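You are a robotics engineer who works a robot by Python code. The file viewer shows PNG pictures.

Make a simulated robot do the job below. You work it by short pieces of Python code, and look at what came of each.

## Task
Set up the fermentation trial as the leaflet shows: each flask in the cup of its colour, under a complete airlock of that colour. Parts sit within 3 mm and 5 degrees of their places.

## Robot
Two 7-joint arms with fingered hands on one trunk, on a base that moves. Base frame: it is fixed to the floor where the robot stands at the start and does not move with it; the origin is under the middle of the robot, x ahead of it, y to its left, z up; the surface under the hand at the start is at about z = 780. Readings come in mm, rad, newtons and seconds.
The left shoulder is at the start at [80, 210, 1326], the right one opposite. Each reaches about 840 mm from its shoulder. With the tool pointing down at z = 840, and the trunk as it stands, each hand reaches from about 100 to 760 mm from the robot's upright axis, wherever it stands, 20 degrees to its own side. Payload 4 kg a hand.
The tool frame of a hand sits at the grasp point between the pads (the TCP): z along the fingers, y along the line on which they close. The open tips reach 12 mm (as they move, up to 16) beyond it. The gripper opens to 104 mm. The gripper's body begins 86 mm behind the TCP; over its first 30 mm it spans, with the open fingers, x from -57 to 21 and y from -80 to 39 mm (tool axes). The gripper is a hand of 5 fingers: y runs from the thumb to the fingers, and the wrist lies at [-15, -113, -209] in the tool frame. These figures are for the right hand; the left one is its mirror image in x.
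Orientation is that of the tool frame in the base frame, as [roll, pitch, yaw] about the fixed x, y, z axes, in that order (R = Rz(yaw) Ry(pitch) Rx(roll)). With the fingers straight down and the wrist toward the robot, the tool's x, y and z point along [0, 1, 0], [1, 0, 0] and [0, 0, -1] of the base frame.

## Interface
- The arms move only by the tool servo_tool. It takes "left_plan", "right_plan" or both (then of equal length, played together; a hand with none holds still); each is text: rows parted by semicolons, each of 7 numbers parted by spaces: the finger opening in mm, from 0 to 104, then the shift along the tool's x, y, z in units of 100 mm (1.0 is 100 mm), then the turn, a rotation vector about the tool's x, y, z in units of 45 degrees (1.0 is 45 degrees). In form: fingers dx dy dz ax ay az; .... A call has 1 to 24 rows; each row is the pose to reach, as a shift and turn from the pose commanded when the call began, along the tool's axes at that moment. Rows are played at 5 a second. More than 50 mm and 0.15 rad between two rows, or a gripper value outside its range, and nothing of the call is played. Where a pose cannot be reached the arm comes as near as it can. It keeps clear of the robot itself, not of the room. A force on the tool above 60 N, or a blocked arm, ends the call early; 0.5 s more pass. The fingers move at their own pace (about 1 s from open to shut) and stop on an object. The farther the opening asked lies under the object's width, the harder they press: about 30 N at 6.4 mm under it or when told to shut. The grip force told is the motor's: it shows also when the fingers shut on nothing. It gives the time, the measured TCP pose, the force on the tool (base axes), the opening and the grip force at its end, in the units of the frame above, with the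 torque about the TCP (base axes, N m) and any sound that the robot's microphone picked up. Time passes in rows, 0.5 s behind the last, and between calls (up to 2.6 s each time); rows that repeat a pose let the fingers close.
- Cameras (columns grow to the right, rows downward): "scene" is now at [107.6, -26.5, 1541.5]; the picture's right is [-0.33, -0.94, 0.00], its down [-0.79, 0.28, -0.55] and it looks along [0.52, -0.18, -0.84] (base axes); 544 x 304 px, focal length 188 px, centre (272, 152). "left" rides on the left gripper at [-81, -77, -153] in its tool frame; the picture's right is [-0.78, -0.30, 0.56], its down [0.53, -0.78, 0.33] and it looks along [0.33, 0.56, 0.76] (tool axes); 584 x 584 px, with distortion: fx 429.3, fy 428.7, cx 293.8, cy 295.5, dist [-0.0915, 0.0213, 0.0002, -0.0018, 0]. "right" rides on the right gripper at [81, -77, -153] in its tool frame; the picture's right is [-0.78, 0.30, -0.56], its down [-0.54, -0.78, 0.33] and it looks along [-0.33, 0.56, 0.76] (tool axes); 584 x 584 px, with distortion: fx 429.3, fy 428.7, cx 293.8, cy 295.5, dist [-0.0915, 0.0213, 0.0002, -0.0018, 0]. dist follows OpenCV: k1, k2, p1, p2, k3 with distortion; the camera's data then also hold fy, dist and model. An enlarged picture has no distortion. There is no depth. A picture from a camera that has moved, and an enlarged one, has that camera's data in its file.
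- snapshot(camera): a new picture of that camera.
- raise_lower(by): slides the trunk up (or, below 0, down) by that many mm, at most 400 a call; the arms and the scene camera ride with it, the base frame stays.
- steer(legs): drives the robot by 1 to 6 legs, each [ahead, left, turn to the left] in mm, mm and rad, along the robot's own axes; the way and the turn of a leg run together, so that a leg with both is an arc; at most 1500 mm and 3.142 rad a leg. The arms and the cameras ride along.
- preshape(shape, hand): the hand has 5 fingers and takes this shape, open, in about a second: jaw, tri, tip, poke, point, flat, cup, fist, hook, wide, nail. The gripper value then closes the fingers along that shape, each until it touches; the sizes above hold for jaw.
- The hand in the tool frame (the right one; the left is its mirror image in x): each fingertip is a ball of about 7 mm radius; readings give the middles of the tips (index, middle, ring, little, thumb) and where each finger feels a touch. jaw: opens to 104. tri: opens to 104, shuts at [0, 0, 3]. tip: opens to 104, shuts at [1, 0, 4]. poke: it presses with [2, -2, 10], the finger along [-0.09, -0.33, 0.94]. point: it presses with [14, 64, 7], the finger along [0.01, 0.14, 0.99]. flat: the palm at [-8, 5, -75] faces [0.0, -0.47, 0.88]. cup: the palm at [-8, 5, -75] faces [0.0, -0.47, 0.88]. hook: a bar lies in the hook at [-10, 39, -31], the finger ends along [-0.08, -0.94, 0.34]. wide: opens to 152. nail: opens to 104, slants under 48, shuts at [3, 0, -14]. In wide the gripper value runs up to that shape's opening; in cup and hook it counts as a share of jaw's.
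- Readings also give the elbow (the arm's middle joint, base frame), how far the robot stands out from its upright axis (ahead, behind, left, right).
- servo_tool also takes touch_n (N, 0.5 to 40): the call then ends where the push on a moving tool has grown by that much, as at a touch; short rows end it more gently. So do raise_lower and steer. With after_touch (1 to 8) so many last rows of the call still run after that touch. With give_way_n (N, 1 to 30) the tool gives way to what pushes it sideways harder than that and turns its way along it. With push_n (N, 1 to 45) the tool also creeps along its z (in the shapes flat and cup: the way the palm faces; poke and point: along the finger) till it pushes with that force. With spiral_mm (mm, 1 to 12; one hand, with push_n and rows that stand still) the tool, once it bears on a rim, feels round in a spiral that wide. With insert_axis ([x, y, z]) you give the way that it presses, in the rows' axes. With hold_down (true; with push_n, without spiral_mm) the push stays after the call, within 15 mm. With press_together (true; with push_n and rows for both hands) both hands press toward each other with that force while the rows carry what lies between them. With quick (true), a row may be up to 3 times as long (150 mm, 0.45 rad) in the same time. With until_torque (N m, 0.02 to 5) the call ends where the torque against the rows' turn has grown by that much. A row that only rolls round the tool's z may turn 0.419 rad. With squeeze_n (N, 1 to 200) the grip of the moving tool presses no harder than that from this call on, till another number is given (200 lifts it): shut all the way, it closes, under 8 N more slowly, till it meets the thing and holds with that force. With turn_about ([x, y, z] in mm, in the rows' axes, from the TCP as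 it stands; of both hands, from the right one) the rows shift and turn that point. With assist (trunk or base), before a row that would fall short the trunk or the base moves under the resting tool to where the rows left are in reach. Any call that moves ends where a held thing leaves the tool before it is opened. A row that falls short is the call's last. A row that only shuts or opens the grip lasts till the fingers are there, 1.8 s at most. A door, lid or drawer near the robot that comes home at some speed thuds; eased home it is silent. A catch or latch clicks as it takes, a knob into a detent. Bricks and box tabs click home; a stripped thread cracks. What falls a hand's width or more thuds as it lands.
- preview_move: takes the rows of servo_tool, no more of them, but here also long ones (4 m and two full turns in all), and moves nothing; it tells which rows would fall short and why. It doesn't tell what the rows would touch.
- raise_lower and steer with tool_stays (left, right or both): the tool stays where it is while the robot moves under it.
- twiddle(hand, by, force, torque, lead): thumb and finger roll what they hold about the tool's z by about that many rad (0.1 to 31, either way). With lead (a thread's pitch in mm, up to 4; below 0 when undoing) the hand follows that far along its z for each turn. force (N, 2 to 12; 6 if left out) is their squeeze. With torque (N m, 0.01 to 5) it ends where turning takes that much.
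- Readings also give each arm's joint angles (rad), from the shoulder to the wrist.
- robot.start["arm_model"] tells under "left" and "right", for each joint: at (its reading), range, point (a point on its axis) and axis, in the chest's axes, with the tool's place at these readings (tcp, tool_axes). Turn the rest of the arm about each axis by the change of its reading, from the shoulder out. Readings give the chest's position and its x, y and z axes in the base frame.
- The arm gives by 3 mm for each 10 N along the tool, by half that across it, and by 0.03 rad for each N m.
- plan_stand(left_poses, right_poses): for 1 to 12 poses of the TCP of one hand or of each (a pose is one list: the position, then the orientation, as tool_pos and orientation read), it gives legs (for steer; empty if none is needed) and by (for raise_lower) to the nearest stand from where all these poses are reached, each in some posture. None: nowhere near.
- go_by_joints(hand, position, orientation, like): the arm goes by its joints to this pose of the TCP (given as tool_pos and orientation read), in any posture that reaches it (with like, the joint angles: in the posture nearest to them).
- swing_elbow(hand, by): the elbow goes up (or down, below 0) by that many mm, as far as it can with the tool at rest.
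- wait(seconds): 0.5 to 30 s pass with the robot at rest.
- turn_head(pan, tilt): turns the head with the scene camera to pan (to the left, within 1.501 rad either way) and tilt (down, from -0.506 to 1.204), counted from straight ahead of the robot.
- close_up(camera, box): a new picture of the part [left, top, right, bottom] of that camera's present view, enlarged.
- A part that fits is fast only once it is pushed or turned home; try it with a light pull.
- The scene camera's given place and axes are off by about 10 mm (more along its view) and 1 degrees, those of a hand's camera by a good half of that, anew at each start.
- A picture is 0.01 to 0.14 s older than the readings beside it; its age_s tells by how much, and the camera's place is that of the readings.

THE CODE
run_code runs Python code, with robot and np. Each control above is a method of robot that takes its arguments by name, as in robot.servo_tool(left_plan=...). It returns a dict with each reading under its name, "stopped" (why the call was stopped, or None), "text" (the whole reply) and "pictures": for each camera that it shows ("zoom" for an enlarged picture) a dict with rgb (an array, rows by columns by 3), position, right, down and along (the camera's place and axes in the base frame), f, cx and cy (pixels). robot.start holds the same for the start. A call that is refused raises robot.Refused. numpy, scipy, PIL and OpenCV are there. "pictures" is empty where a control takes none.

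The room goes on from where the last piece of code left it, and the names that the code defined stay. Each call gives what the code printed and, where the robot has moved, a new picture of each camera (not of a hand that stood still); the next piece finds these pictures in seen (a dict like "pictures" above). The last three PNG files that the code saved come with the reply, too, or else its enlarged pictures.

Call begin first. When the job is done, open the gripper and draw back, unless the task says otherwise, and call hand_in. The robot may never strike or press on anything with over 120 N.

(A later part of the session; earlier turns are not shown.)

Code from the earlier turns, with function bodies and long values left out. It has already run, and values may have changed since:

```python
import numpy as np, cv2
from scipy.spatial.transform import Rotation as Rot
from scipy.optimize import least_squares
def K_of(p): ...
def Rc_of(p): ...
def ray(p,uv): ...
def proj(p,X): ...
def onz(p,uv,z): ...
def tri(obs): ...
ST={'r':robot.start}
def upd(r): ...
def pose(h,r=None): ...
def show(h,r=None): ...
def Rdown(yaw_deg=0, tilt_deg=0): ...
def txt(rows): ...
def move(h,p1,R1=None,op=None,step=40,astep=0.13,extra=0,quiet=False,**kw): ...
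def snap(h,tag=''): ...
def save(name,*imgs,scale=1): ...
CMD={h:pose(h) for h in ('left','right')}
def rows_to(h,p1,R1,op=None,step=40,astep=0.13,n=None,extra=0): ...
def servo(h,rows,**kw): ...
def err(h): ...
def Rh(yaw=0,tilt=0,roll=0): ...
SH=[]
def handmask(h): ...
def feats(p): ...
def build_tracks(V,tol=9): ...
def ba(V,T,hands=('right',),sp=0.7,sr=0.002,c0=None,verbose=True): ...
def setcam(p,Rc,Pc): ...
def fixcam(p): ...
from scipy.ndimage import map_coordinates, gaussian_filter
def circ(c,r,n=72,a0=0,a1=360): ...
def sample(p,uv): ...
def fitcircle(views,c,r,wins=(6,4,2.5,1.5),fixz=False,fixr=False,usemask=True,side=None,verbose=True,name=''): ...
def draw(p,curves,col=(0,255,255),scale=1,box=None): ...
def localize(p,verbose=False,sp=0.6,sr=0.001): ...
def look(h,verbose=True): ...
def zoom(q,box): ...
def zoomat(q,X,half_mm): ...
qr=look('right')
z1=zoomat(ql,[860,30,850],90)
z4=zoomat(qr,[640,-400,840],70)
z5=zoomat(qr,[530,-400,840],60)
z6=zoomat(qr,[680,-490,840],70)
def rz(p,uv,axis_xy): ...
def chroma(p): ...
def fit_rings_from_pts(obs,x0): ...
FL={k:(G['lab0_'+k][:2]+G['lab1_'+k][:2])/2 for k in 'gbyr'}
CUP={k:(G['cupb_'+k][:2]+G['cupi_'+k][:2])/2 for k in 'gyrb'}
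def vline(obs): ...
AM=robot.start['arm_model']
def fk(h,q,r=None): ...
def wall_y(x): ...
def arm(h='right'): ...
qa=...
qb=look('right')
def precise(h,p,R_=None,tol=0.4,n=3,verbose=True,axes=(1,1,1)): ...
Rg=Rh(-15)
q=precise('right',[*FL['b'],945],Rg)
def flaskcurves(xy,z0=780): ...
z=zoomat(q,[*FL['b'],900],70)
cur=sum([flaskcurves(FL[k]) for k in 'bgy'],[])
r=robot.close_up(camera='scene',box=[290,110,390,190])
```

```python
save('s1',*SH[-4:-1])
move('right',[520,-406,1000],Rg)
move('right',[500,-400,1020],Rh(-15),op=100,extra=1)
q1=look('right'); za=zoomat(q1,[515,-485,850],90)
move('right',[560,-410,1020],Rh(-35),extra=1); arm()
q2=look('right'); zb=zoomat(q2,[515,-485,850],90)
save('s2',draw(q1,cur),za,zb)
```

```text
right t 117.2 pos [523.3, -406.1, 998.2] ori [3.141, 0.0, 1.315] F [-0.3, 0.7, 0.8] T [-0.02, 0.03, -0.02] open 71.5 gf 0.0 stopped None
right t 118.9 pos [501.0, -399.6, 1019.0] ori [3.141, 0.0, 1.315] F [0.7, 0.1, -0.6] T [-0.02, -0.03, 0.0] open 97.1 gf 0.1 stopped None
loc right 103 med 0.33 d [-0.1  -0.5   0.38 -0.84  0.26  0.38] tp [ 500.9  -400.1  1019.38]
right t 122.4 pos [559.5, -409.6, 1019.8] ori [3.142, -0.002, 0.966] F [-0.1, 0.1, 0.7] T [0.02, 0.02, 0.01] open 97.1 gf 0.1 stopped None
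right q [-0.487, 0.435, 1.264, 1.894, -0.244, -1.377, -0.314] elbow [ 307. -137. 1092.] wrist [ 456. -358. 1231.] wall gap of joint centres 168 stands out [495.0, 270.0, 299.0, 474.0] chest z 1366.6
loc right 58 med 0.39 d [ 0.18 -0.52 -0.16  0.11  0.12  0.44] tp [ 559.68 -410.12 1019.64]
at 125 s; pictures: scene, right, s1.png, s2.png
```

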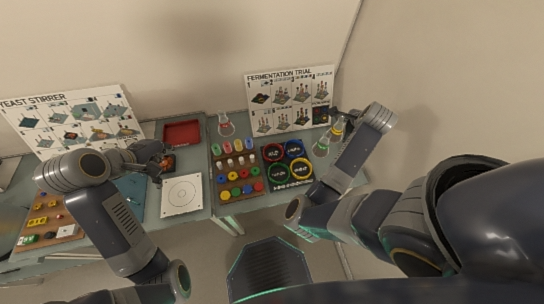

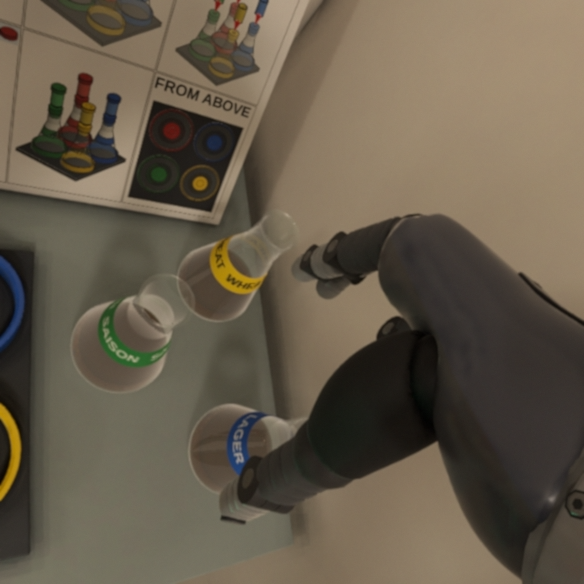

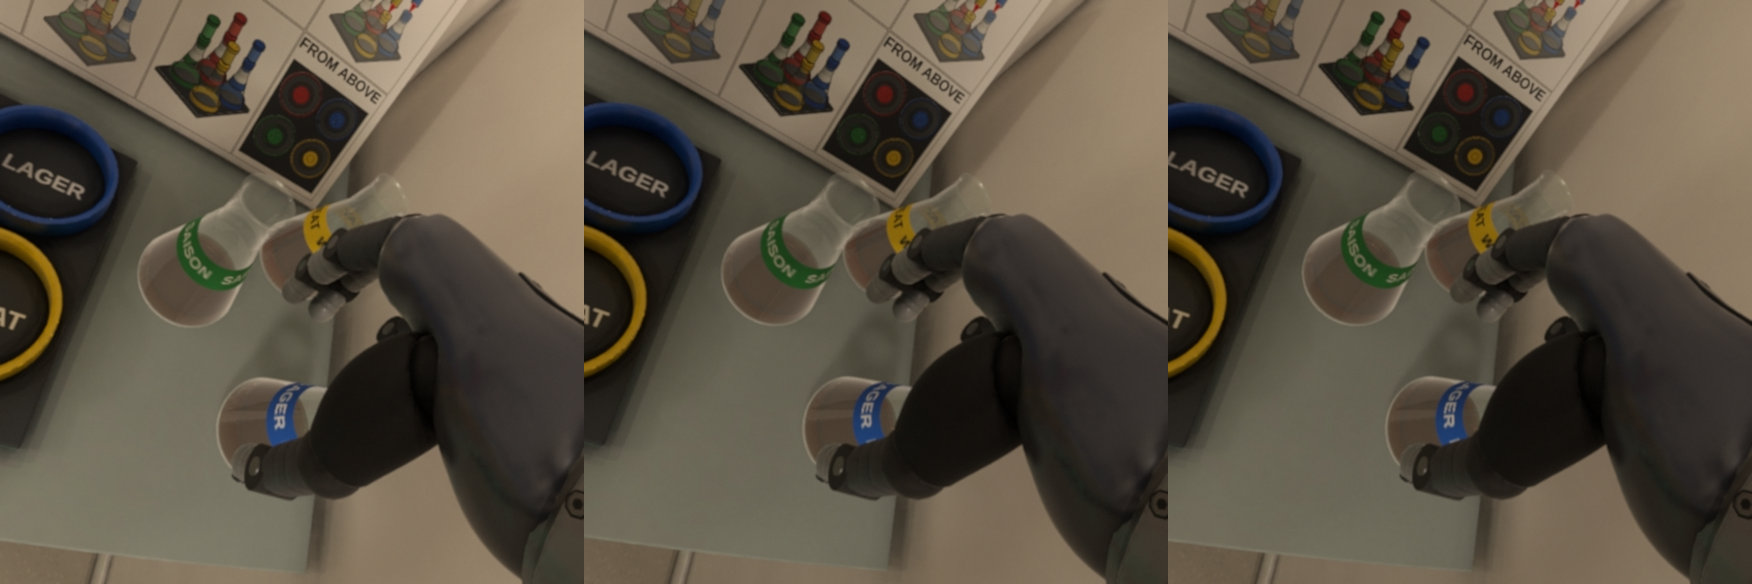

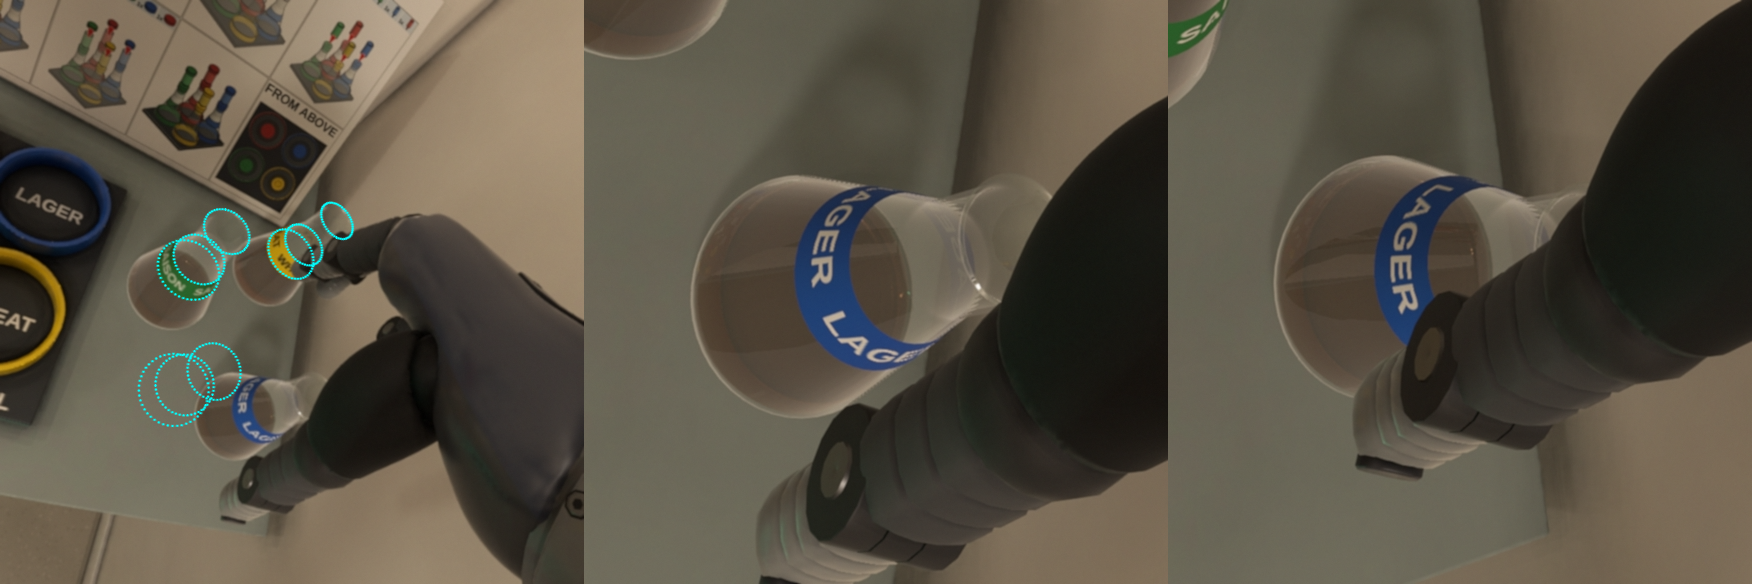

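```python
def mcirc(x,dz,r,n=72):
    a=np.linspace(0,2*np.pi,n,endpoint=False); Rm=Rot.from_rotvec([x[3]/100,x[4]/100,0]).as_matrix()
    return x[:3]+np.c_[r*np.cos(a),r*np.sin(a),0*a+dz]@Rm.T, x[:3]+Rm[:,2]*dz
def fitmodel(views,model,x0,free=(0,1),wins=(6,4,2.5,1.5,1.5),name='',gmin=3,n=90,verbose=True,prior=None):
    """model: list of (dz,r,side); x=(x,y,z,rx*100,ry*100)"""
    x=np.r_[x0,np.zeros(5-len(x0))].astype(float); free=list(free); xs=x.copy()
    for w in wins:
        obs=[]
        for p in views:
            sc=p['f']/429; Hh,Ww=p['rgb'].shape[:2]
            for mi,(dz,r,side) in enumerate(model):
                pts,c=mcirc(x,dz,r,n); d=c-p['position']; d/=np.linalg.norm(d)
                if d@p['along']<0.6: continue
                uv=proj(p,pts); tg=np.roll(uv,-1,0)-np.roll(uv,1,0); nr=np.c_[tg[:,1],-tg[:,0]]; nr/=np.linalg.norm(nr,axis=1,keepdims=True)
                ok=(uv[:,0]>8)&(uv[:,0]<Ww-8)&(uv[:,1]>8)&(uv[:,1]<Hh-8)
                if 'mask' in p: ok&=p['mask'][np.clip(uv[:,1].astype(int),0,Hh-1),np.clip(uv[:,0].astype(int),0,Ww-1)]>0
                if side:
                    dh=np.r_[d[:2],0]; dh/=np.linalg.norm(dh); ok&=((pts-c)@dh*side>-0.05*r)
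                if ok.sum()<4: continue
                s=np.linspace(-w-0.4,w+0.4,int(10*w)+9)*sc
                I=sample(p,uv[:,None,:]+nr[:,None,:]*s[None,:,None]); Gd=np.linalg.norm(np.gradient(I,axis=1),axis=2)/(s[1]-s[0])*np.sqrt(sc)
                k=np.argmax(Gd,1); g=Gd[np.arange(len(k)),k]; ok&=(k>0)&(k<len(s)-1)&(g>gmin)
                obs.append((p,dz,r,np.where(ok)[0],uv+nr*s[k][:,None],nr,np.minimum(g/12,1),sc))
        def f(y):
            z=x.copy(); z[free]=y
            o=[(np.sum((proj(p,mcirc(z,dz,r,n)[0])-e)*nr,1)*wt/sc)[i] for p,dz,r,i,e,nr,wt,sc in obs]
            if prior is not None: o.append(((z-xs)/np.array(prior))[free]*0.3)
            return np.concatenate(o)
        sol=least_squares(f,x[free],loss='cauchy',f_scale=max(0.25,w/6)); x[free]=sol.x
    if verbose: print(name,x,'n',len(sol.fun),'med',round(float(np.median(abs(sol.fun))),2))
    return x
def mcurves(x,model,n=48): 
    x=np.r_[x,np.zeros(5-len(x))]; return [mcirc(x,m[0],m[1],n)[0] for m in model]
MFL=[(62.3,28.9,-1),(85.9,23.1,-1)]
MFLD=MFL+[(140,18.9,0),(9,42.3,0)]
c=onz(za,(797-584,270),842.3); print(c)
d=c[:2]-za['position'][:2]; c0=c[:2]+28.9*d/np.linalg.norm(d)
xb=fitmodel([chroma(za),chroma(zb)],MFL,[*c0,780],name='blue')
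xb2=fitmodel([chroma(za),chroma(zb)],MFL,xb,free=(0,1,2,3,4),wins=(2,1.5),name='blue all')
FL['b']=xb[:2]
save('s1',draw(za,mcurves(xb,MFLD)),draw(zb,mcurves(xb,MFLD)))
```

```text
[ 515.92 -459.73  842.3 ]
blue [ 519.56 -487.58  780.      0.      0.  ] n 177 med 0.26
blue all [ 518.26 -485.92  778.96    2.68    1.78] n 181 med 0.09
at 125 s; pictures: s1.png
```

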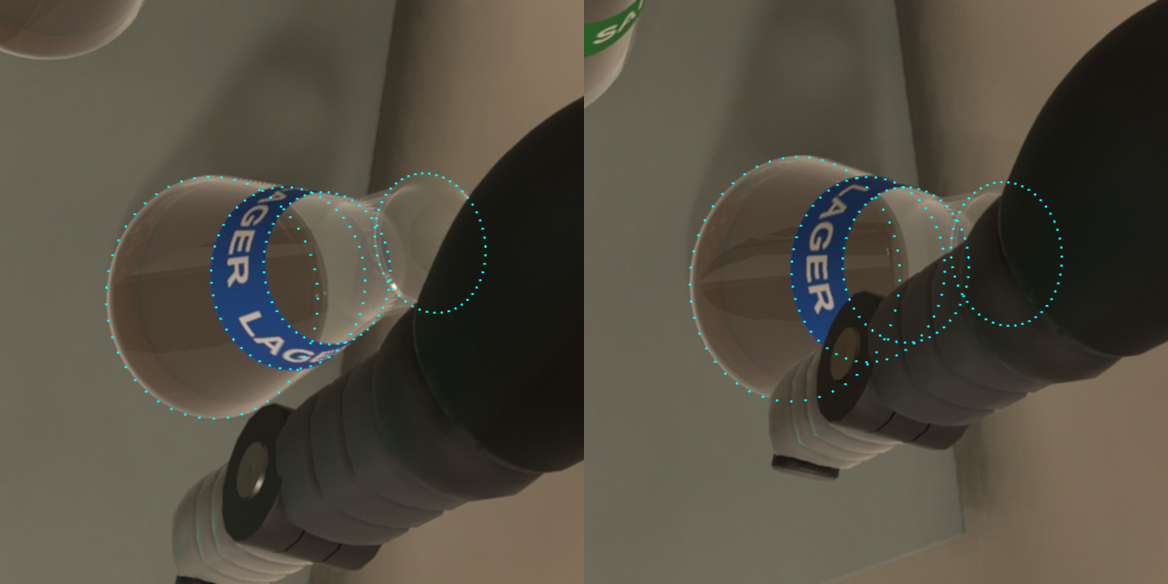

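```python
move('right',[560,-300,1000],Rh(-10),extra=2); arm()
base=CMD['right'][0].copy(); q=look('right'); print(q['tp']-base)
for ax in (1,0):
    for d in (0.5,1,1.5,2,1.5,1,0.5,0,-0.5,0):
        p=base.copy(); p[ax]+=d; move('right',p,None,extra=1,quiet=True); q=look('right',False)
        print(ax,d,'true',q['tp']-base,'read',pose('right')[0]-base,'rot',np.degrees(Rot.from_matrix(q['tR']@CMD['right'][1].T).as_rotvec()),q['nm'])
```

```text
right t 128.3 pos [561.4, -299.8, 1000.2] ori [3.139, -0.002, 1.397] F [0.7, -0.4, 1.1] T [-0.02, -0.02, 0.0] open 97.1 gf 0.0 stopped None
right q [-0.96, 0.099, 1.37, 1.986, 0.068, -1.377, -0.26] elbow [ 208. -177. 1067.] wrist [ 444. -295. 1211.] wall gap of joint centres 272 stands out [506.0, 270.0, 299.0, 365.0] chest z 1366.2
loc right 312 med 0.21 d [-0.37  1.07  0.71 -0.44 -0.17  0.  ] tp [ 561.03 -298.73 1000.91]
[1.03 1.27 0.91]
1 0.5 true [1.13 1.04 0.52] read [ 1.5  0.  -0.3] rot [ 0.1  -0.12  0.04] 319
1 1 true [1.03 0.35 0.83] read [-0.3  0.1  0.1] rot [ 0.3  -0.21  0.05] 291
1 1.5 true [1.11 0.48 0.85] read [-0.3  0.1  0.1] rot [ 0.17 -0.19  0.16] 309
1 2 true [1.11 0.43 0.85] read [-0.3  0.1  0.1] rot [ 0.16 -0.3   0.16] 311
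1 1.5 true [1.1  0.41 0.84] read [-0.3  0.1  0.1] rot [ 0.16 -0.31  0.17] 316
1 1 true [ 1.69 -0.42 -0.26] read [ 0.3 -0.7 -1. ] rot [ 0.27 -0.31  0.15] 301
1 0.5 true [-0.17  1.4  -1.13] read [ 0.3 -0.6 -1. ] rot [ 0.1  -0.2   0.19] 303
1 0 true [-0.16  1.51 -1.12] read [ 0.4 -0.5 -0.9] rot [ 0.08 -0.32  0.19] 305
1 -0.5 true [ 0.33 -0.98  0.9 ] read [ 0.7 -1.1  0.5] rot [ 0.29 -0.35  0.19] 321
1 0 true [ 0.71 -0.93  0.42] read [ 1.1 -1.   0. ] rot [ 0.19 -0.33  0.19] 303
0 0.5 true [-0.16 -2.28  1.43] read [ 0.2 -1.7  0.2] rot [ 0.15 -0.16  0.02] 305
0 1 true [-0.17 -2.35  1.48] read [ 0.2 -1.7  0.2] rot [ 0.13 -0.27  0.03] 306
0 1.5 true [ 0.91 -1.22  0.32] read [ 1.1 -2.  -0.3] rot [ 0.1  -0.16  0.02] 302
0 2 true [ 1.15 -1.08 -0.07] read [ 1.4 -1.8 -0.6] rot [ 0.09 -0.29  0.15] 306
0 1.5 true [ 1.23 -1.1   0.02] read [ 1.4 -1.8 -0.6] rot [ 0.09 -0.28  0.15] 320
0 1 true [ 0.44 -0.63  1.87] read [ 0.5 -0.6  1.1] rot [ 0.19 -0.13  0.15] 308
0 0.5 true [ 0.47 -0.74  1.82] read [ 0.6 -0.7  1.1] rot [ 0.18 -0.14  0.15] 304
0 0 true [-1.26  0.64  1.76] read [ 0.  -0.1  0.7] rot [ 0.16 -0.29  0.17] 314
0 -0.5 true [-1.66 -1.42 -0.28] read [-1.1 -1.   1.1] rot [ 0.23 -0.29  0.16] 308
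0 0 true [-1.51 -1.42 -0.28] read [-1. -1.  1.] rot [ 0.12 -0.27  0.16] 312
at 166 s; pictures: scene, right
```

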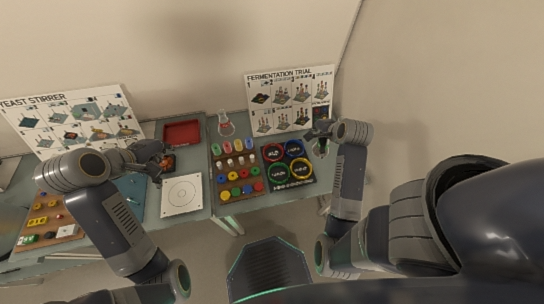

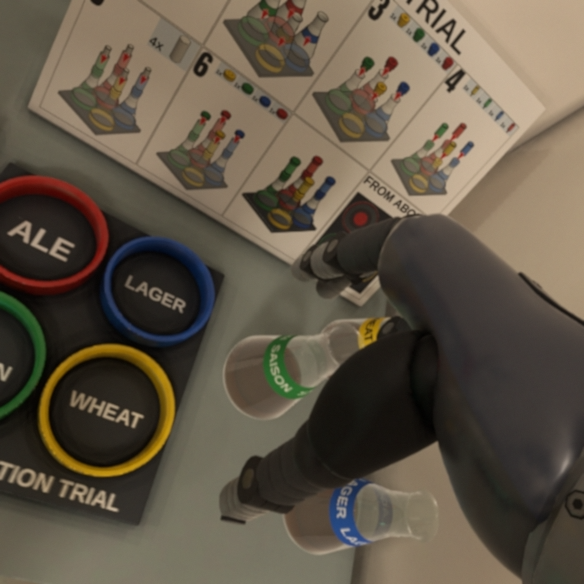

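```python
Rg=Rh(-55)
move('right',[530,-420,1000],Rg,op=70); arm()
move('right',[*FL['b'],975],Rg,step=25); arm()
move('right',[*FL['b'],945],Rg,step=15,extra=1); arm()
q=look('right'); z=zoomat(q,[*FL['b'],880],70)
xb=fitmodel([chroma(z)],MFL,[*FL['b'],780],name='blue')
save('s1',draw(z,mcurves(xb,MFLD)+[q['tp']]))
```

```text
right t 169.6 pos [531.6, -420.0, 999.1] ori [-3.138, 0.004, 0.616] F [0.4, -0.4, -0.7] T [0.01, 0.03, -0.02] open 69.6 gf 0.0 stopped None
right q [-0.695, 0.344, 1.388, 1.902, -0.449, -1.306, 0.129] elbow [ 271. -132. 1084.] wrist [ 452. -337. 1210.] wall gap of joint centres 156 stands out [495.0, 270.0, 299.0, 488.0] chest z 1367.3
right t 171.3 pos [520.3, -489.3, 973.3] ori [3.141, 0.0, 0.61] F [1.1, 0.0, 1.1] T [0.0, 0.0, 0.01] open 69.7 gf 0.1 stopped None
right q [-0.356, 0.393, 1.316, 1.751, -0.337, -1.19, -0.093] elbow [ 305. -154. 1088.] wrist [ 440. -405. 1184.] wall gap of joint centres 86 stands out [495.0, 270.0, 298.0, 557.0] chest z 1367.3
right t 172.5 pos [520.7, -488.8, 941.9] ori [-3.141, 0.0, 0.61] F [-0.9, 0.4, 0.0] T [0.03, -0.04, -0.02] open 69.7 gf 0.0 stopped None
right q [-0.408, 0.347, 1.368, 1.682, -0.311, -1.1, -0.054] elbow [ 291. -153. 1083.] wrist [ 440. -404. 1154.] wall gap of joint centres 87 stands out [495.0, 270.0, 299.0, 557.0] chest z 1366.8
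loc right 2 med None d [0. 0. 0. 0. 0. 0.] tp [ 520.7 -488.8  941.9]
blue [ 519.66 -486.21  780.      0.      0.  ] n 92 med 0.24
at 175 s; pictures: scene, right, s1.png
```

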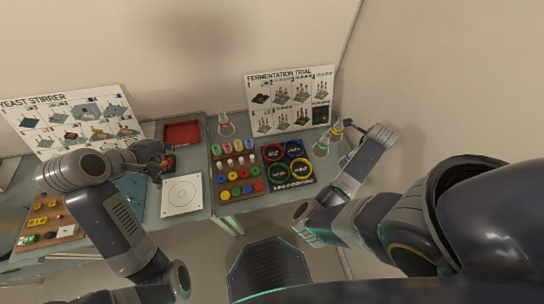

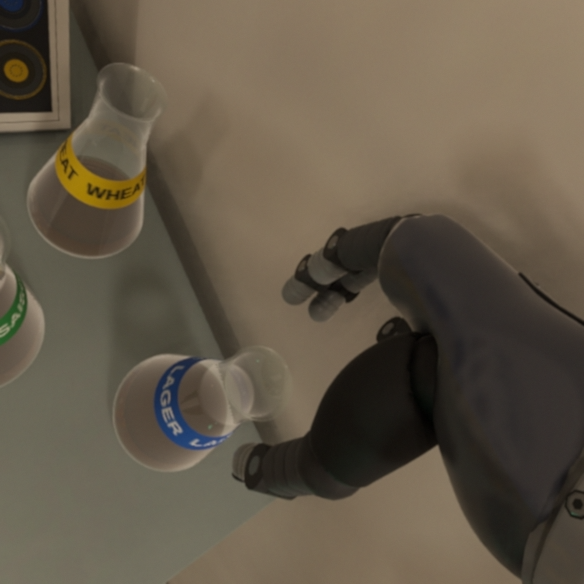

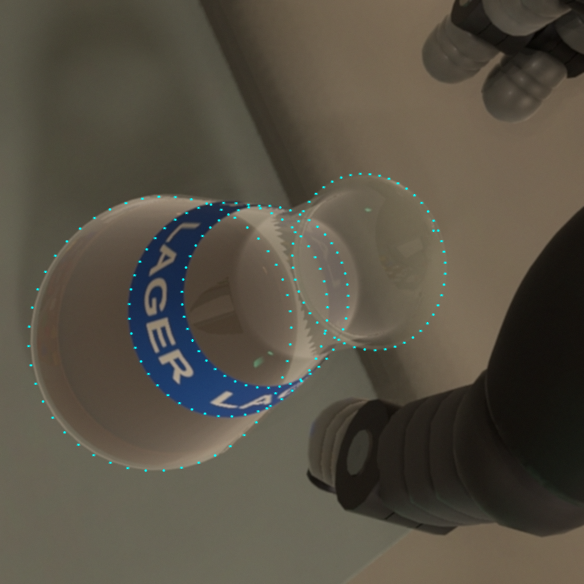

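```python
move('right',[519.3,-486,910],Rg,step=10,extra=1,touch_n=4)
q=look('right'); z=zoomat(q,[*FL['b'],880],70)
xb=fitmodel([chroma(z)],MFL,[*FL['b'],780],name='blue'); print('offset',xb[:2]-q['tp'][:2])
def grip(h,ops,squeeze):
    r=servo(h,[[o,0,0,0,0,0,0] for o in ops],squeeze_n=squeeze); show(h); print(r[h+'_fingertips'],[ (k,v) for k,v in r.items() if 'touch' in k or 'sound' in k or 'feel' in k]); return r
if np.linalg.norm(xb[:2]-q['tp'][:2])<3:
    r=grip('right',[55,45,38,32,20,0,0],20); print(r['text'])
q2=look('right'); z2_=zoomat(q2,[*FL['b'],880],70)
save('s1',draw(z,mcurves(xb,MFLD)+[q['tp']]),draw(z2_,mcurves(xb,MFLD)))
```

```text
right t 178.8 pos [519.1, -487.6, 908.8] ori [-3.141, 0.0, 0.61] F [0.5, -0.1, 0.4] T [0.02, 0.02, -0.01] open 69.7 gf 0.0 stopped None
loc right 2 med None d [0. 0. 0. 0. 0. 0.] tp [ 519.1 -487.6  908.8]
blue [ 519.67 -487.6   780.      0.      0.  ] n 91 med 0.26
offset [ 0.57 -0.  ]
right t 184.3 pos [519.2, -487.6, 908.7] ori [3.141, 0.0, 0.61] F [1.0, -0.7, 0.4] T [-0.02, -0.02, 0.01] open 31.1 gf 19.9 stopped None
[[8.8, 22.9, 3.9], [-8.7, 21.6, 3.1], [-23.8, -6.4, -62.9], [-36.2, -8.1, -69.2], [0.9, -20.9, 2.3]] [('right_touch', [[8.1, 19.2, 3.0], [-7.9, 18.3, 3.3], None, None, [0.8, -16.8, 2.3]])]
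t: 184.3
left_tool_pos: [561.2, 200.4, 1079.9]
left_orientation: [-3.139, 0.004, 1.223]
left_contact_force: [0.5, -0.3, 0.0]
left_mean force: [-0.03, -0.04, 0.04]
left_wrist_torque: [-0.01, 0.01, 0.04]
left_opening: 97.8
left_gripper_force: 0.1
left_shape: tip
left_fingertips: [[0.7, 58.5, 1.6], [9.1, -4.3, -45.8], [25.3, -6.1, -56.0], [36.3, -9.3, -61.4], [-0.8, -59.5, 2.2]]
left_joint angles: [0.124, 0.223, 0.058, 2.107, 0.304, -1.749, -0.386]
left_elbow: [255.0, 213.4, 1071.7]
right_tool_pos: [519.2, -487.6, 908.7]
right_orientation: [3.141, 0.0, 0.61]
right_contact_force: [1.0, -0.7, 0.4]
right_mean force: [-0.11, 0.17, 0.07]
right_wrist_torque: [-0.02, -0.02, 0.01]
right_opening: 31.1
right_gripper_force: 19.9
right_shape: tri
right_fingertips: [[8.8, 22.9, 3.9], [-8.7, 21.6, 3.1], [-23.8, -6.4, -62.9], [-36.2, -8.1, -69.2], [0.9, -20.9, 2.3]]
right_touch: [[8.1, 19.2, 3.0], [-7.9, 18.3, 3.3], -, -, [0.8, -16.8, 2.3]]
right_joint angles: [-0.461, 0.288, 1.401, 1.602, -0.284, -1.002, 0.003]
right_elbow: [276.8, -155.2, 1079.4]
right joints allow a turn about the tool's z of: [2.793, -3.142]
trunk travel left (down, up): [-741.0, 99.0]
robot x, y, heading: [130.4, -0.4, -0.002]
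stands out: [495.0, 270.0, 298.0, 547.0]
chest position: [131.1, -0.5, 1366.8]
chest axes: [[1.0, -0.001, -0.0019], [0.001, 1.0, 0.0003], [0.0019, -0.0003, 1.0]]
head pan, tilt: [-0.302, 1.002]
loc right 2 med None d [0. 0. 0. 0. 0. 0.] tp [ 519.2 -487.6  908.7]
at 186 s; pictures: scene, right, s1.png
```

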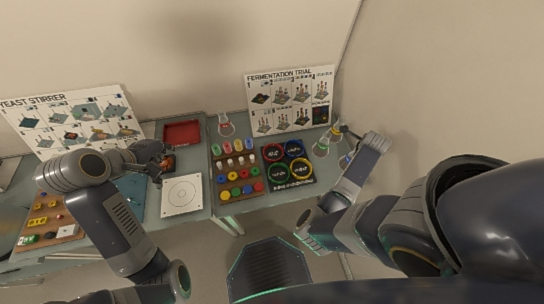

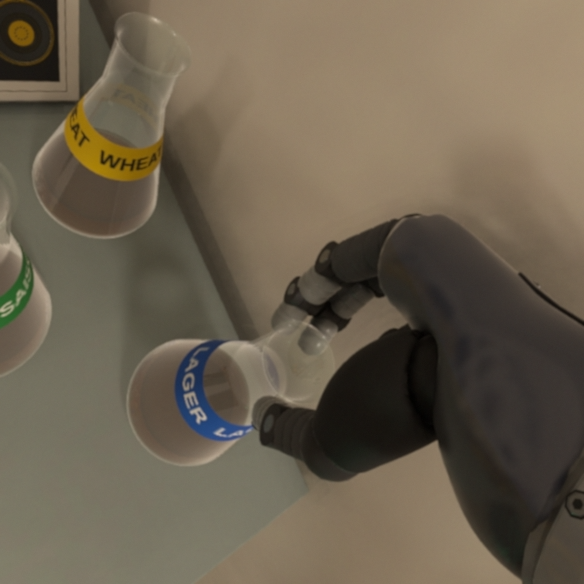

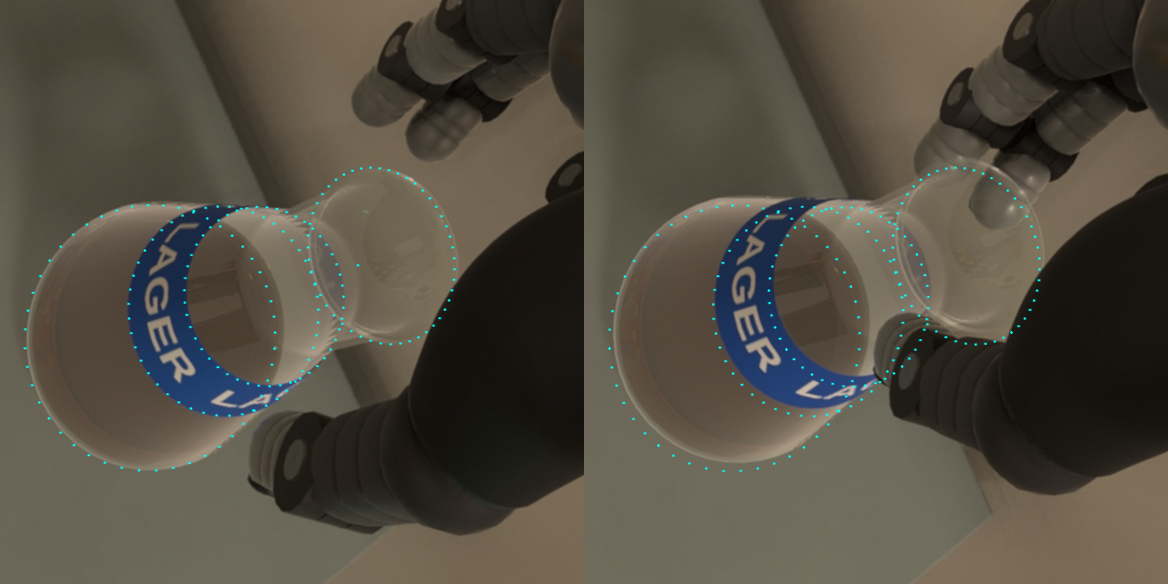

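```python
move('right',[519.3,-486,925],Rg,step=5,extra=3); print(ST['r']['right_mean force'])
move('right',[515,-470,965],Rg,step=15)
move('right',[508,-390,965],Rh(-45),step=20,astep=0.08)
move('right',[560,-283,965],Rh(-20),step=20,astep=0.08); arm()
move('right',[*CUP['b'],965],Rh(-10),step=20,astep=0.08,extra=2); arm()
move('left',[590,40,1030],Rh(-85),extra=1); arm('left')
q=look('right'); ql=look('left')
z0=965-129
z=zoomat(q,[*CUP['b'],860],85); zl=zoomat(ql,[*CUP['b'],875],95)
x=fitmodel([chroma(z),chroma(zl)],MFL,[*CUP['b'],z0],free=(0,1,2),name='held')
x=fitmodel([chroma(z),chroma(zl)],MFL,x,free=(0,1,2,3,4),wins=(2,1.5,1.5),name='held')
cupc=lambda k:[circ([*CUP[k],815],49,48),circ([*CUP[k],795.5],43,48)]
save('s1',draw(z,mcurves(x,MFLD)+cupc('b')),draw(zl,mcurves(x,MFLD)+cupc('b')))
```

```text
right t 189.5 pos [520.1, -488.1, 924.8] ori [-3.141, 0.0, 0.61] F [0.1, 0.3, -2.2] T [0.01, 0.01, -0.02] open 29.9 gf 20.0 stopped None
[-0.06, 0.05, -2.12]
right t 190.7 pos [516.8, -474.1, 963.2] ori [3.141, 0.0, 0.61] F [-0.5, 0.0, -2.4] T [0.0, -0.03, 0.01] open 30.4 gf 20.8 stopped None
right t 192.4 pos [508.3, -391.6, 964.1] ori [3.14, -0.003, 0.79] F [-0.2, 0.1, -2.4] T [-0.01, 0.03, 0.02] open 30.5 gf 20.0 stopped None
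right t 194.3 pos [560.3, -284.4, 965.2] ori [3.14, -0.003, 1.219] F [0.9, 0.2, -1.6] T [0.02, -0.02, 0.01] open 30.8 gf 20.0 stopped None
right q [-1.415, 0.351, 1.876, 1.929, -0.206, -1.171, -0.222] elbow [ 207.  -99. 1085.] wrist [ 446. -258. 1173.] wall gap of joint centres 294 stands out [495.0, 270.0, 299.0, 349.0] chest z 1364.5
right t 196.4 pos [665.9, -271.3, 962.8] ori [-3.141, 0.003, 1.399] F [0.5, 0.0, -2.2] T [0.04, 0.0, 0.03] open 30.8 gf 20.1 stopped None
right q [-0.703, 0.531, 1.225, 1.58, -0.246, -1.154, -0.431] elbow [ 308. -101. 1102.] wrist [ 548. -267. 1174.] wall gap of joint centres 305 stands out [596.0, 270.0, 299.0, 337.0] chest z 1364.5
left t 198.7 pos [591.1, 39.4, 1028.7] ori [-3.138, 0.004, 0.082] F [-0.4, 0.6, 1.1] T [0.02, -0.02, -0.01] open 97.8 gf 0.0 stopped None
left q [-0.037, 0.506, -0.147, 1.515, 0.705, -1.766, -1.08] elbow [ 339.  209. 1094.] wrist [ 596.  155. 1240.] wall gap of joint centres 621 stands out [596.0, 270.0, 276.0, 337.0] chest z 1365.7
loc right 232 med 0.29 d [ 0.29  0.45 -1.1   0.14  0.1  -0.06] tp [ 665.69 -271.55  963.  ]
loc left 205 med 0.23 d [ 0.8   0.46 -0.92  0.02 -0.17  0.42] tp [ 591.9    39.86 1027.78]
held [ 667.71 -271.95  833.33    0.      0.  ] n 180 med 0.3
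held [ 665.67 -269.79  832.15    3.49    3.08] n 185 med 0.09
at 203 s; pictures: scene, right, left, s1.png
```

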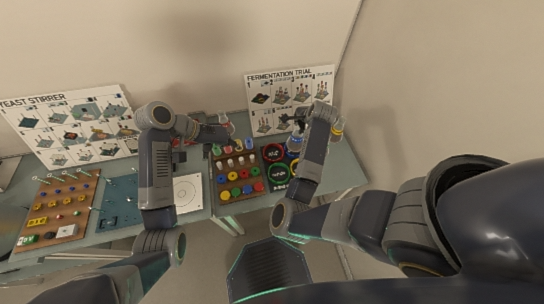

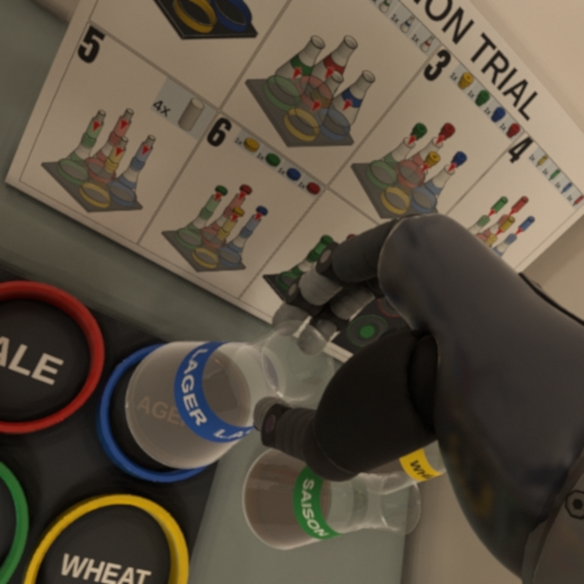

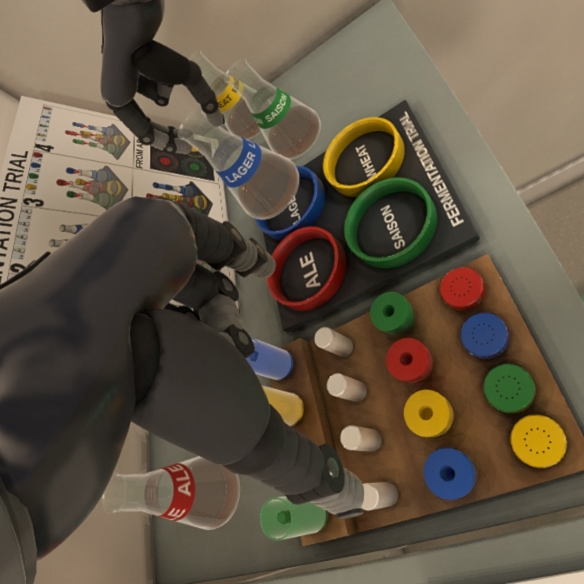

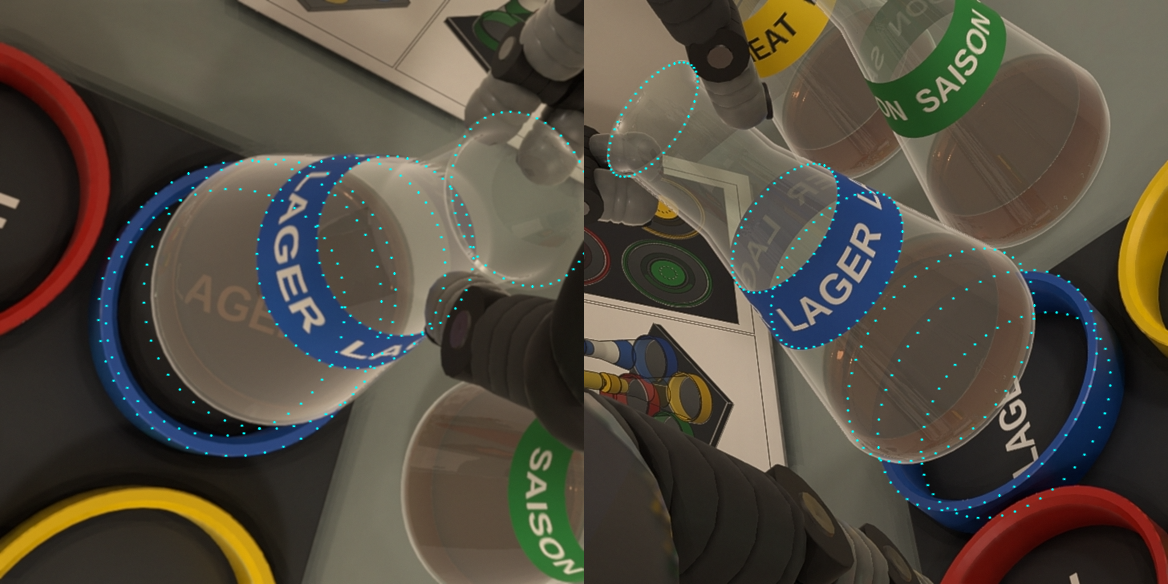

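```python
def mpts(x,m,cam,n):
    dz,r=m[0],m[1]; rho=m[3] if len(m)>3 else 0
    pts,c=mcirc(x,dz,r,n)
    if rho:
        ax=Rot.from_rotvec([x[3]/100,x[4]/100,0]).as_matrix()[:,2]; e=(pts-c)/r; v=pts-cam
        a=np.sum(e*v,1); b=v@ax; nn=np.hypot(a,b)
        nrm=(-b[:,None]*e+a[:,None]*ax)/nn[:,None]*np.sign(-b)[:,None]
        pts=pts+abs(rho)*np.sign(rho)*nrm
    return pts,c
def edges(views,model,x,w,gmin=3,n=90):
    obs=[]
    for p in views:
        sc=p['f']/429; Hh,Ww=p['rgb'].shape[:2]
        for mi,m in enumerate(model):
            side=m[2]; r=m[1]
            pts,c=mpts(x,m,p['position'],n); d=c-p['position']; d/=np.linalg.norm(d)
            if d@p['along']<0.6: continue
            uv=proj(p,pts); tg=np.roll(uv,-1,0)-np.roll(uv,1,0); nr=np.c_[tg[:,1],-tg[:,0]]; nr/=np.linalg.norm(nr,axis=1,keepdims=True)
            ok=(uv[:,0]>8)&(uv[:,0]<Ww-8)&(uv[:,1]>8)&(uv[:,1]<Hh-8)
            if 'mask' in p: ok&=p['mask'][np.clip(uv[:,1].astype(int),0,Hh-1),np.clip(uv[:,0].astype(int),0,Ww-1)]>0
            if side:
                dh=np.r_[d[:2],0]; dh/=np.linalg.norm(dh); ok&=((pts-c)@dh*side>-0.05*r)
            if ok.sum()<4: continue
            s=np.linspace(-w-0.4,w+0.4,int(10*w)+19)*sc
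            I=sample(p,uv[:,None,:]+nr[:,None,:]*s[None,:,None]); Gd=np.linalg.norm(np.gradient(I,axis=1),axis=2)/(s[1]-s[0])*np.sqrt(sc)
            Gd=gaussian_filter(Gd,(0,0.5/(s[1]-s[0])))
            k=np.argmax(Gd,1); g=Gd[np.arange(len(k)),k]; ok&=(k>0)&(k<len(s)-1)&(g>gmin)
            obs.append((p,mi,np.where(ok)[0],uv+nr*s[k][:,None],nr,np.minimum(g/12,1),sc))
    return obs
def resid(obs,model,x,n=90):
    return [(np.sum((proj(p,mpts(x,model[mi],p['position'],n)[0])-e)*nr,1)*wt/sc)[i] for p,mi,i,e,nr,wt,sc in obs]
def fitmodel(views,model,x0,free=(0,1),wins=(6,4,2.5,1.5,1),name='',gmin=3,verbose=True,prior=None):
    x=np.r_[x0,np.zeros(5-len(x0))].astype(float); free=list(free); xs=x.copy()
    for w in wins:
        obs=edges(views,model,x,w,gmin)
        def f(y):
            z=x.copy(); z[free]=y; o=resid(obs,model,z)
            if prior is not None: o.append(((z-xs)/np.array(prior))[free]*0.3)
            return np.concatenate(o)
        sol=least_squares(f,x[free],loss='cauchy',f_scale=max(0.2,w/6)); x[free]=sol.x
    if verbose: print(name,x,'n',len(sol.fun),'med',round(float(np.median(abs(sol.fun))),2))
    return x
def fitshape(groups,model,freem,wins=(2,1.5,1,1),freex=(0,1)):
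    """groups: list of (views,x); freem: list of (element,index)"""
    model=[list(m) for m in model]; xs=[np.r_[x,np.zeros(5-len(x))].astype(float) for _,x in groups]; fx=list(freex); nf=len(fx)
    for w in wins:
        O=[edges(v,model,x,w) for (v,_),x in zip(groups,xs)]
        def un(y):
            M=[list(m) for m in model]
            for (a,b),v in zip(freem,y): M[a][b]=v
            X=[x.copy() for x in xs]
            for i,x in enumerate(X): x[fx]=y[len(freem)+nf*i:len(freem)+nf*i+nf]
            return M,X
        def f(y):
            M,X=un(y); return np.concatenate(sum([resid(o,M,x) for o,x in zip(O,X)],[]))
        sol=least_squares(f,np.r_[[model[a][b] for a,b in freem],np.concatenate([x[fx] for x in xs])],loss='cauchy',f_scale=0.2); model,xs=un(sol.x)
    print([np.round(m,2).tolist() for m in model],[x[:3] for x in xs],'med',np.median(abs(sol.fun))); return model,xs
def dm(p,x,model,extra=(),**kw):
    x=np.r_[x,np.zeros(5-len(x))]; return draw(p,[mpts(x,m,p['position'],48)[0] for m in model]+list(extra),**kw)
zg=zoomat(ql,[*FL['g'],850],85); zg2=zoomat(q,[*FL['g'],850],85); zr=zoomat(ql,[*FL['r'],850],85)
MF0=[(62.3,28.9,-1),(85.9,23.1,-1),(8,34.3,-1,8),(138,17,0,2)]
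MF,xs=fitshape([([z4,zg,zg2],[*FL['g'],780]),([z1,zr],[*FL['r'],780]),([za,zb],[*FL['b'],780]),([z6],[*FL['y'],780]),([z5],[520.3,-406.3,780])],MF0,[(0,0),(0,1),(1,0),(1,1),(2,0),(2,1),(3,0),(3,1)])
print(fitmodel([z4,zg,zg2],MF,xs[0],free=range(5),wins=(1.5,1)))
x=fitmodel([z,zl],MF,[666.5,-271,833],free=range(5),wins=(3,2,1.5,1),name='held')
save('s1',dm(z,x,MF,cupc('b')),dm(zl,x,MF,cupc('b')),dm(zg,xs[0],MF))
```

```text
[[61.41, 29.34, -1.0], [85.51, 22.98, -1.0], [8.36, 34.22, -1.0, 8.0], [139.46, 16.83, 0.0, 2.0]] [array([ 627.95, -397.14,  780.  ]), array([880.08,  25.66, 780.  ]), array([ 519.71, -488.21,  780.  ]), array([ 688.68, -500.76,  780.  ]), array([ 520.34, -406.71,  780.  ])] med 0.11178598187014518
 [ 627.96 -397.21  780.     -0.07   -0.01] n 620 med 0.18
[ 627.96 -397.21  780.     -0.07   -0.01]
held [ 667.33 -271.84  833.23    1.04    1.15] n 393 med 0.19
at 205 s; pictures: s1.png
```

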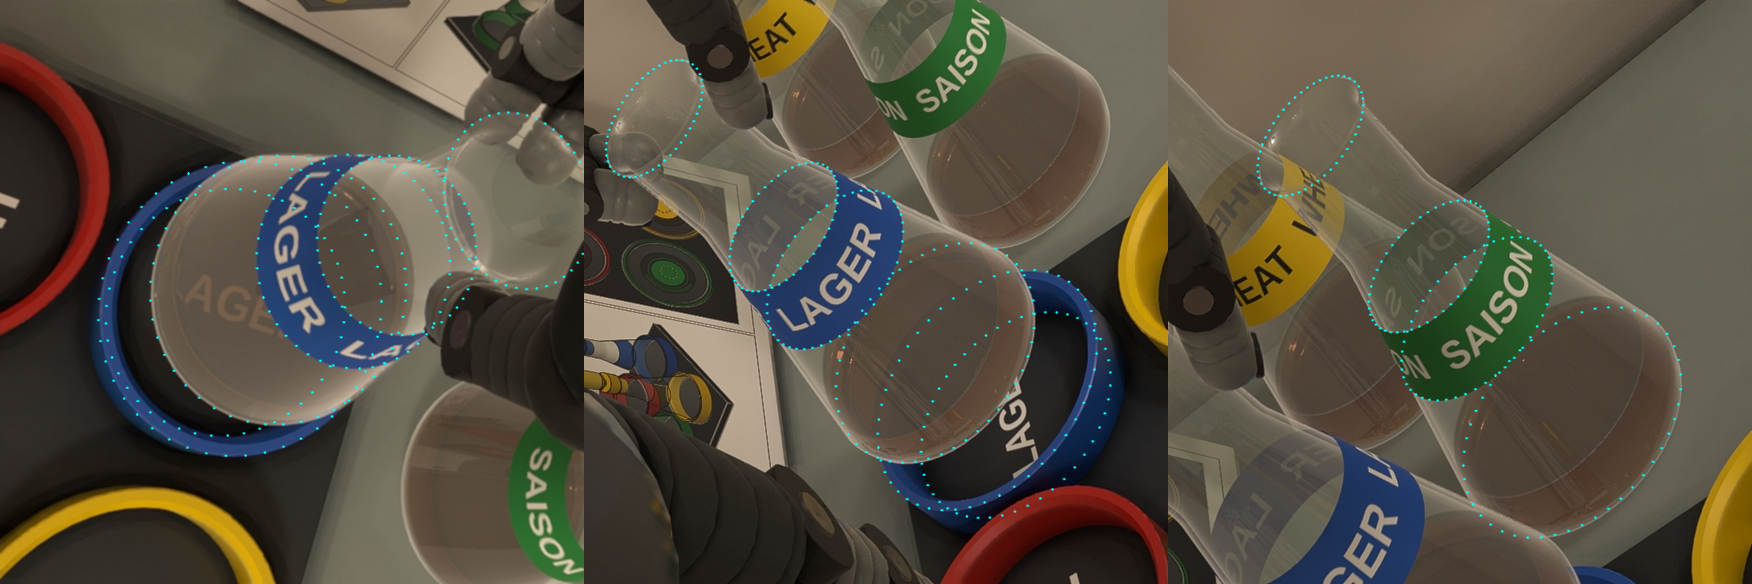

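```python
for k,xx in zip('grby',xs): FL[k]=xx[:2]
def heldflask(k,x0,tag='s1',usel=True):
    q=look('right',False); vs=[zoomat(q,[x0[0],x0[1],x0[2]+45],85)]
    if usel: ql=look('left',False); vs.append(zoomat(ql,[x0[0],x0[1],x0[2]+60],95))
    x=fitmodel(vs,MF,x0,free=(0,1,2),wins=(5,3),verbose=False)
    x=fitmodel(vs,MF,x,free=range(5),wins=(2,1.5,1),name='flask '+k)
    print('  tcp',q['tp'],q['nm'],'flask-cup',x[:2]-CUP[k],'flask-tcp',x[:3]-q['tp'])
    save(tag,*[dm(v,x,MF,cupc(k)) for v in vs]); return x,q
move('right',[663,-270,950],None,step=8,extra=1)
x,q=heldflask('b',[664.7,-270.2,820])
```

```text
right t 208.2 pos [662.8, -271.3, 947.8] ori [-3.141, 0.003, 1.399] F [0.1, 0.3, -2.2] T [-0.01, 0.01, 0.03] open 30.2 gf 20.4 stopped None
flask b [ 664.46 -275.07  817.51   -2.14    1.33] n 408 med 0.32
  tcp [ 662.8  -269.86  948.21] 245 flask-cup [-0.21 -4.82] flask-tcp [   1.66   -5.21 -130.7 ]
at 212 s; pictures: scene, right, s1.png
```

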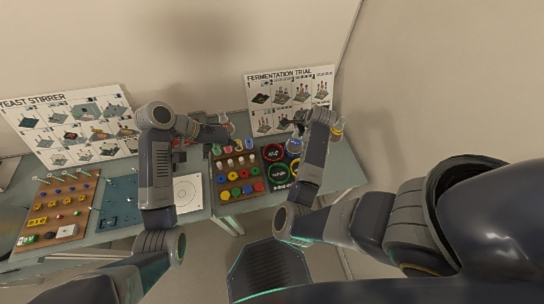

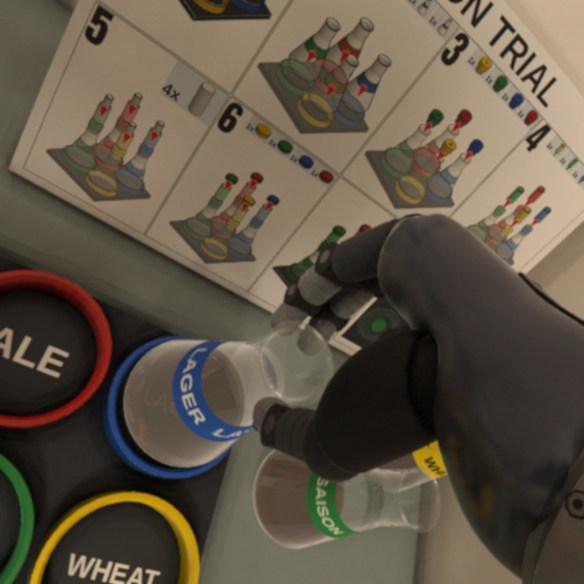

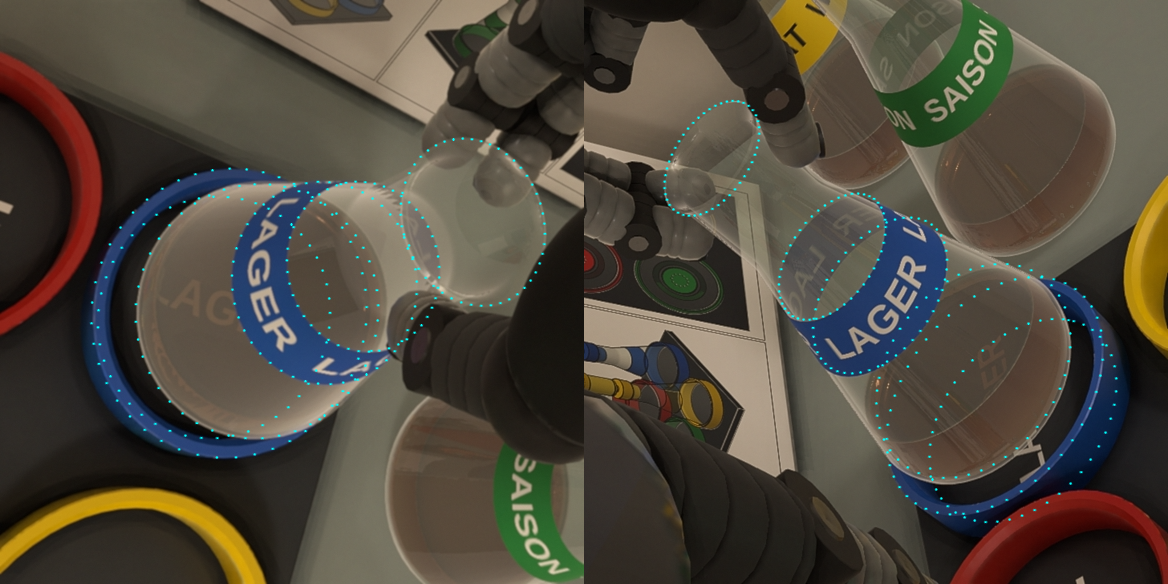

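```python
def heldflask(k,off,tag='s1',usel=True):
    q=look('right',False); x0=np.r_[q['tp']+off[:3],off[3:]]; vs=[zoomat(q,[x0[0],x0[1],x0[2]+45],85)]
    if usel: ql=look('left',False); vs.append(zoomat(ql,[x0[0],x0[1],x0[2]+60],95))
    x=fitmodel(vs,MF[:2],x0,free=(0,1,2),wins=(5,3,2),verbose=False)
    x=fitmodel(vs,MF,x,free=range(5),wins=(1.2,1,0.8),name='flask '+k,prior=[3,3,3,1,1])
    print('  tcp',q['tp'],q['nm'],'flask-cup',x[:2]-CUP[k],'flask-tcp',x[:3]-q['tp'])
    save(tag,*[dm(v,x,MF,cupc(k)) for v in vs]); return x,q
r=move('right',[663,-270,921],None,step=3,touch_n=5); print(r['text'][:200])
x,q=heldflask('b',np.array([1.6,-0.3,-129.8,1,1]))
r=upd(robot.wait(seconds=0.5)); print(r['right_mean force'])
```

```text
right t 216.5 pos [664.2, -270.9, 926.7] ori [-3.141, 0.003, 1.397] F [-0.1, -0.2, 0.1] T [-0.01, 0.01, 0.01] open 29.4 gf 20.1 stopped stopped in row 10 (right hand): the force on the tool changed by as much as was asked; the commanded pose now lies on the row's line, as far along as the tool got
t: 216.5
left_tool_pos: [591.5, 41.1, 1029.1]
left_orientation: [-3.14, 0.004, 0.088]
left_contact_force: [0.8, 0.2, -1.2]
left_wrist_torque: [0.01, -0.06, -0.02]
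left_opening: 97.8
left_gripper_force
flask b [ 667.25 -270.78  794.77   -0.27    0.28] n 406 med 0.13
  tcp [ 665.06 -270.45  926.09] 216 flask-cup [ 2.58 -0.54] flask-tcp [   2.19   -0.34 -131.31]
[-0.96, -0.24, 0.59]
at 223 s; pictures: scene, right, s1.png
```

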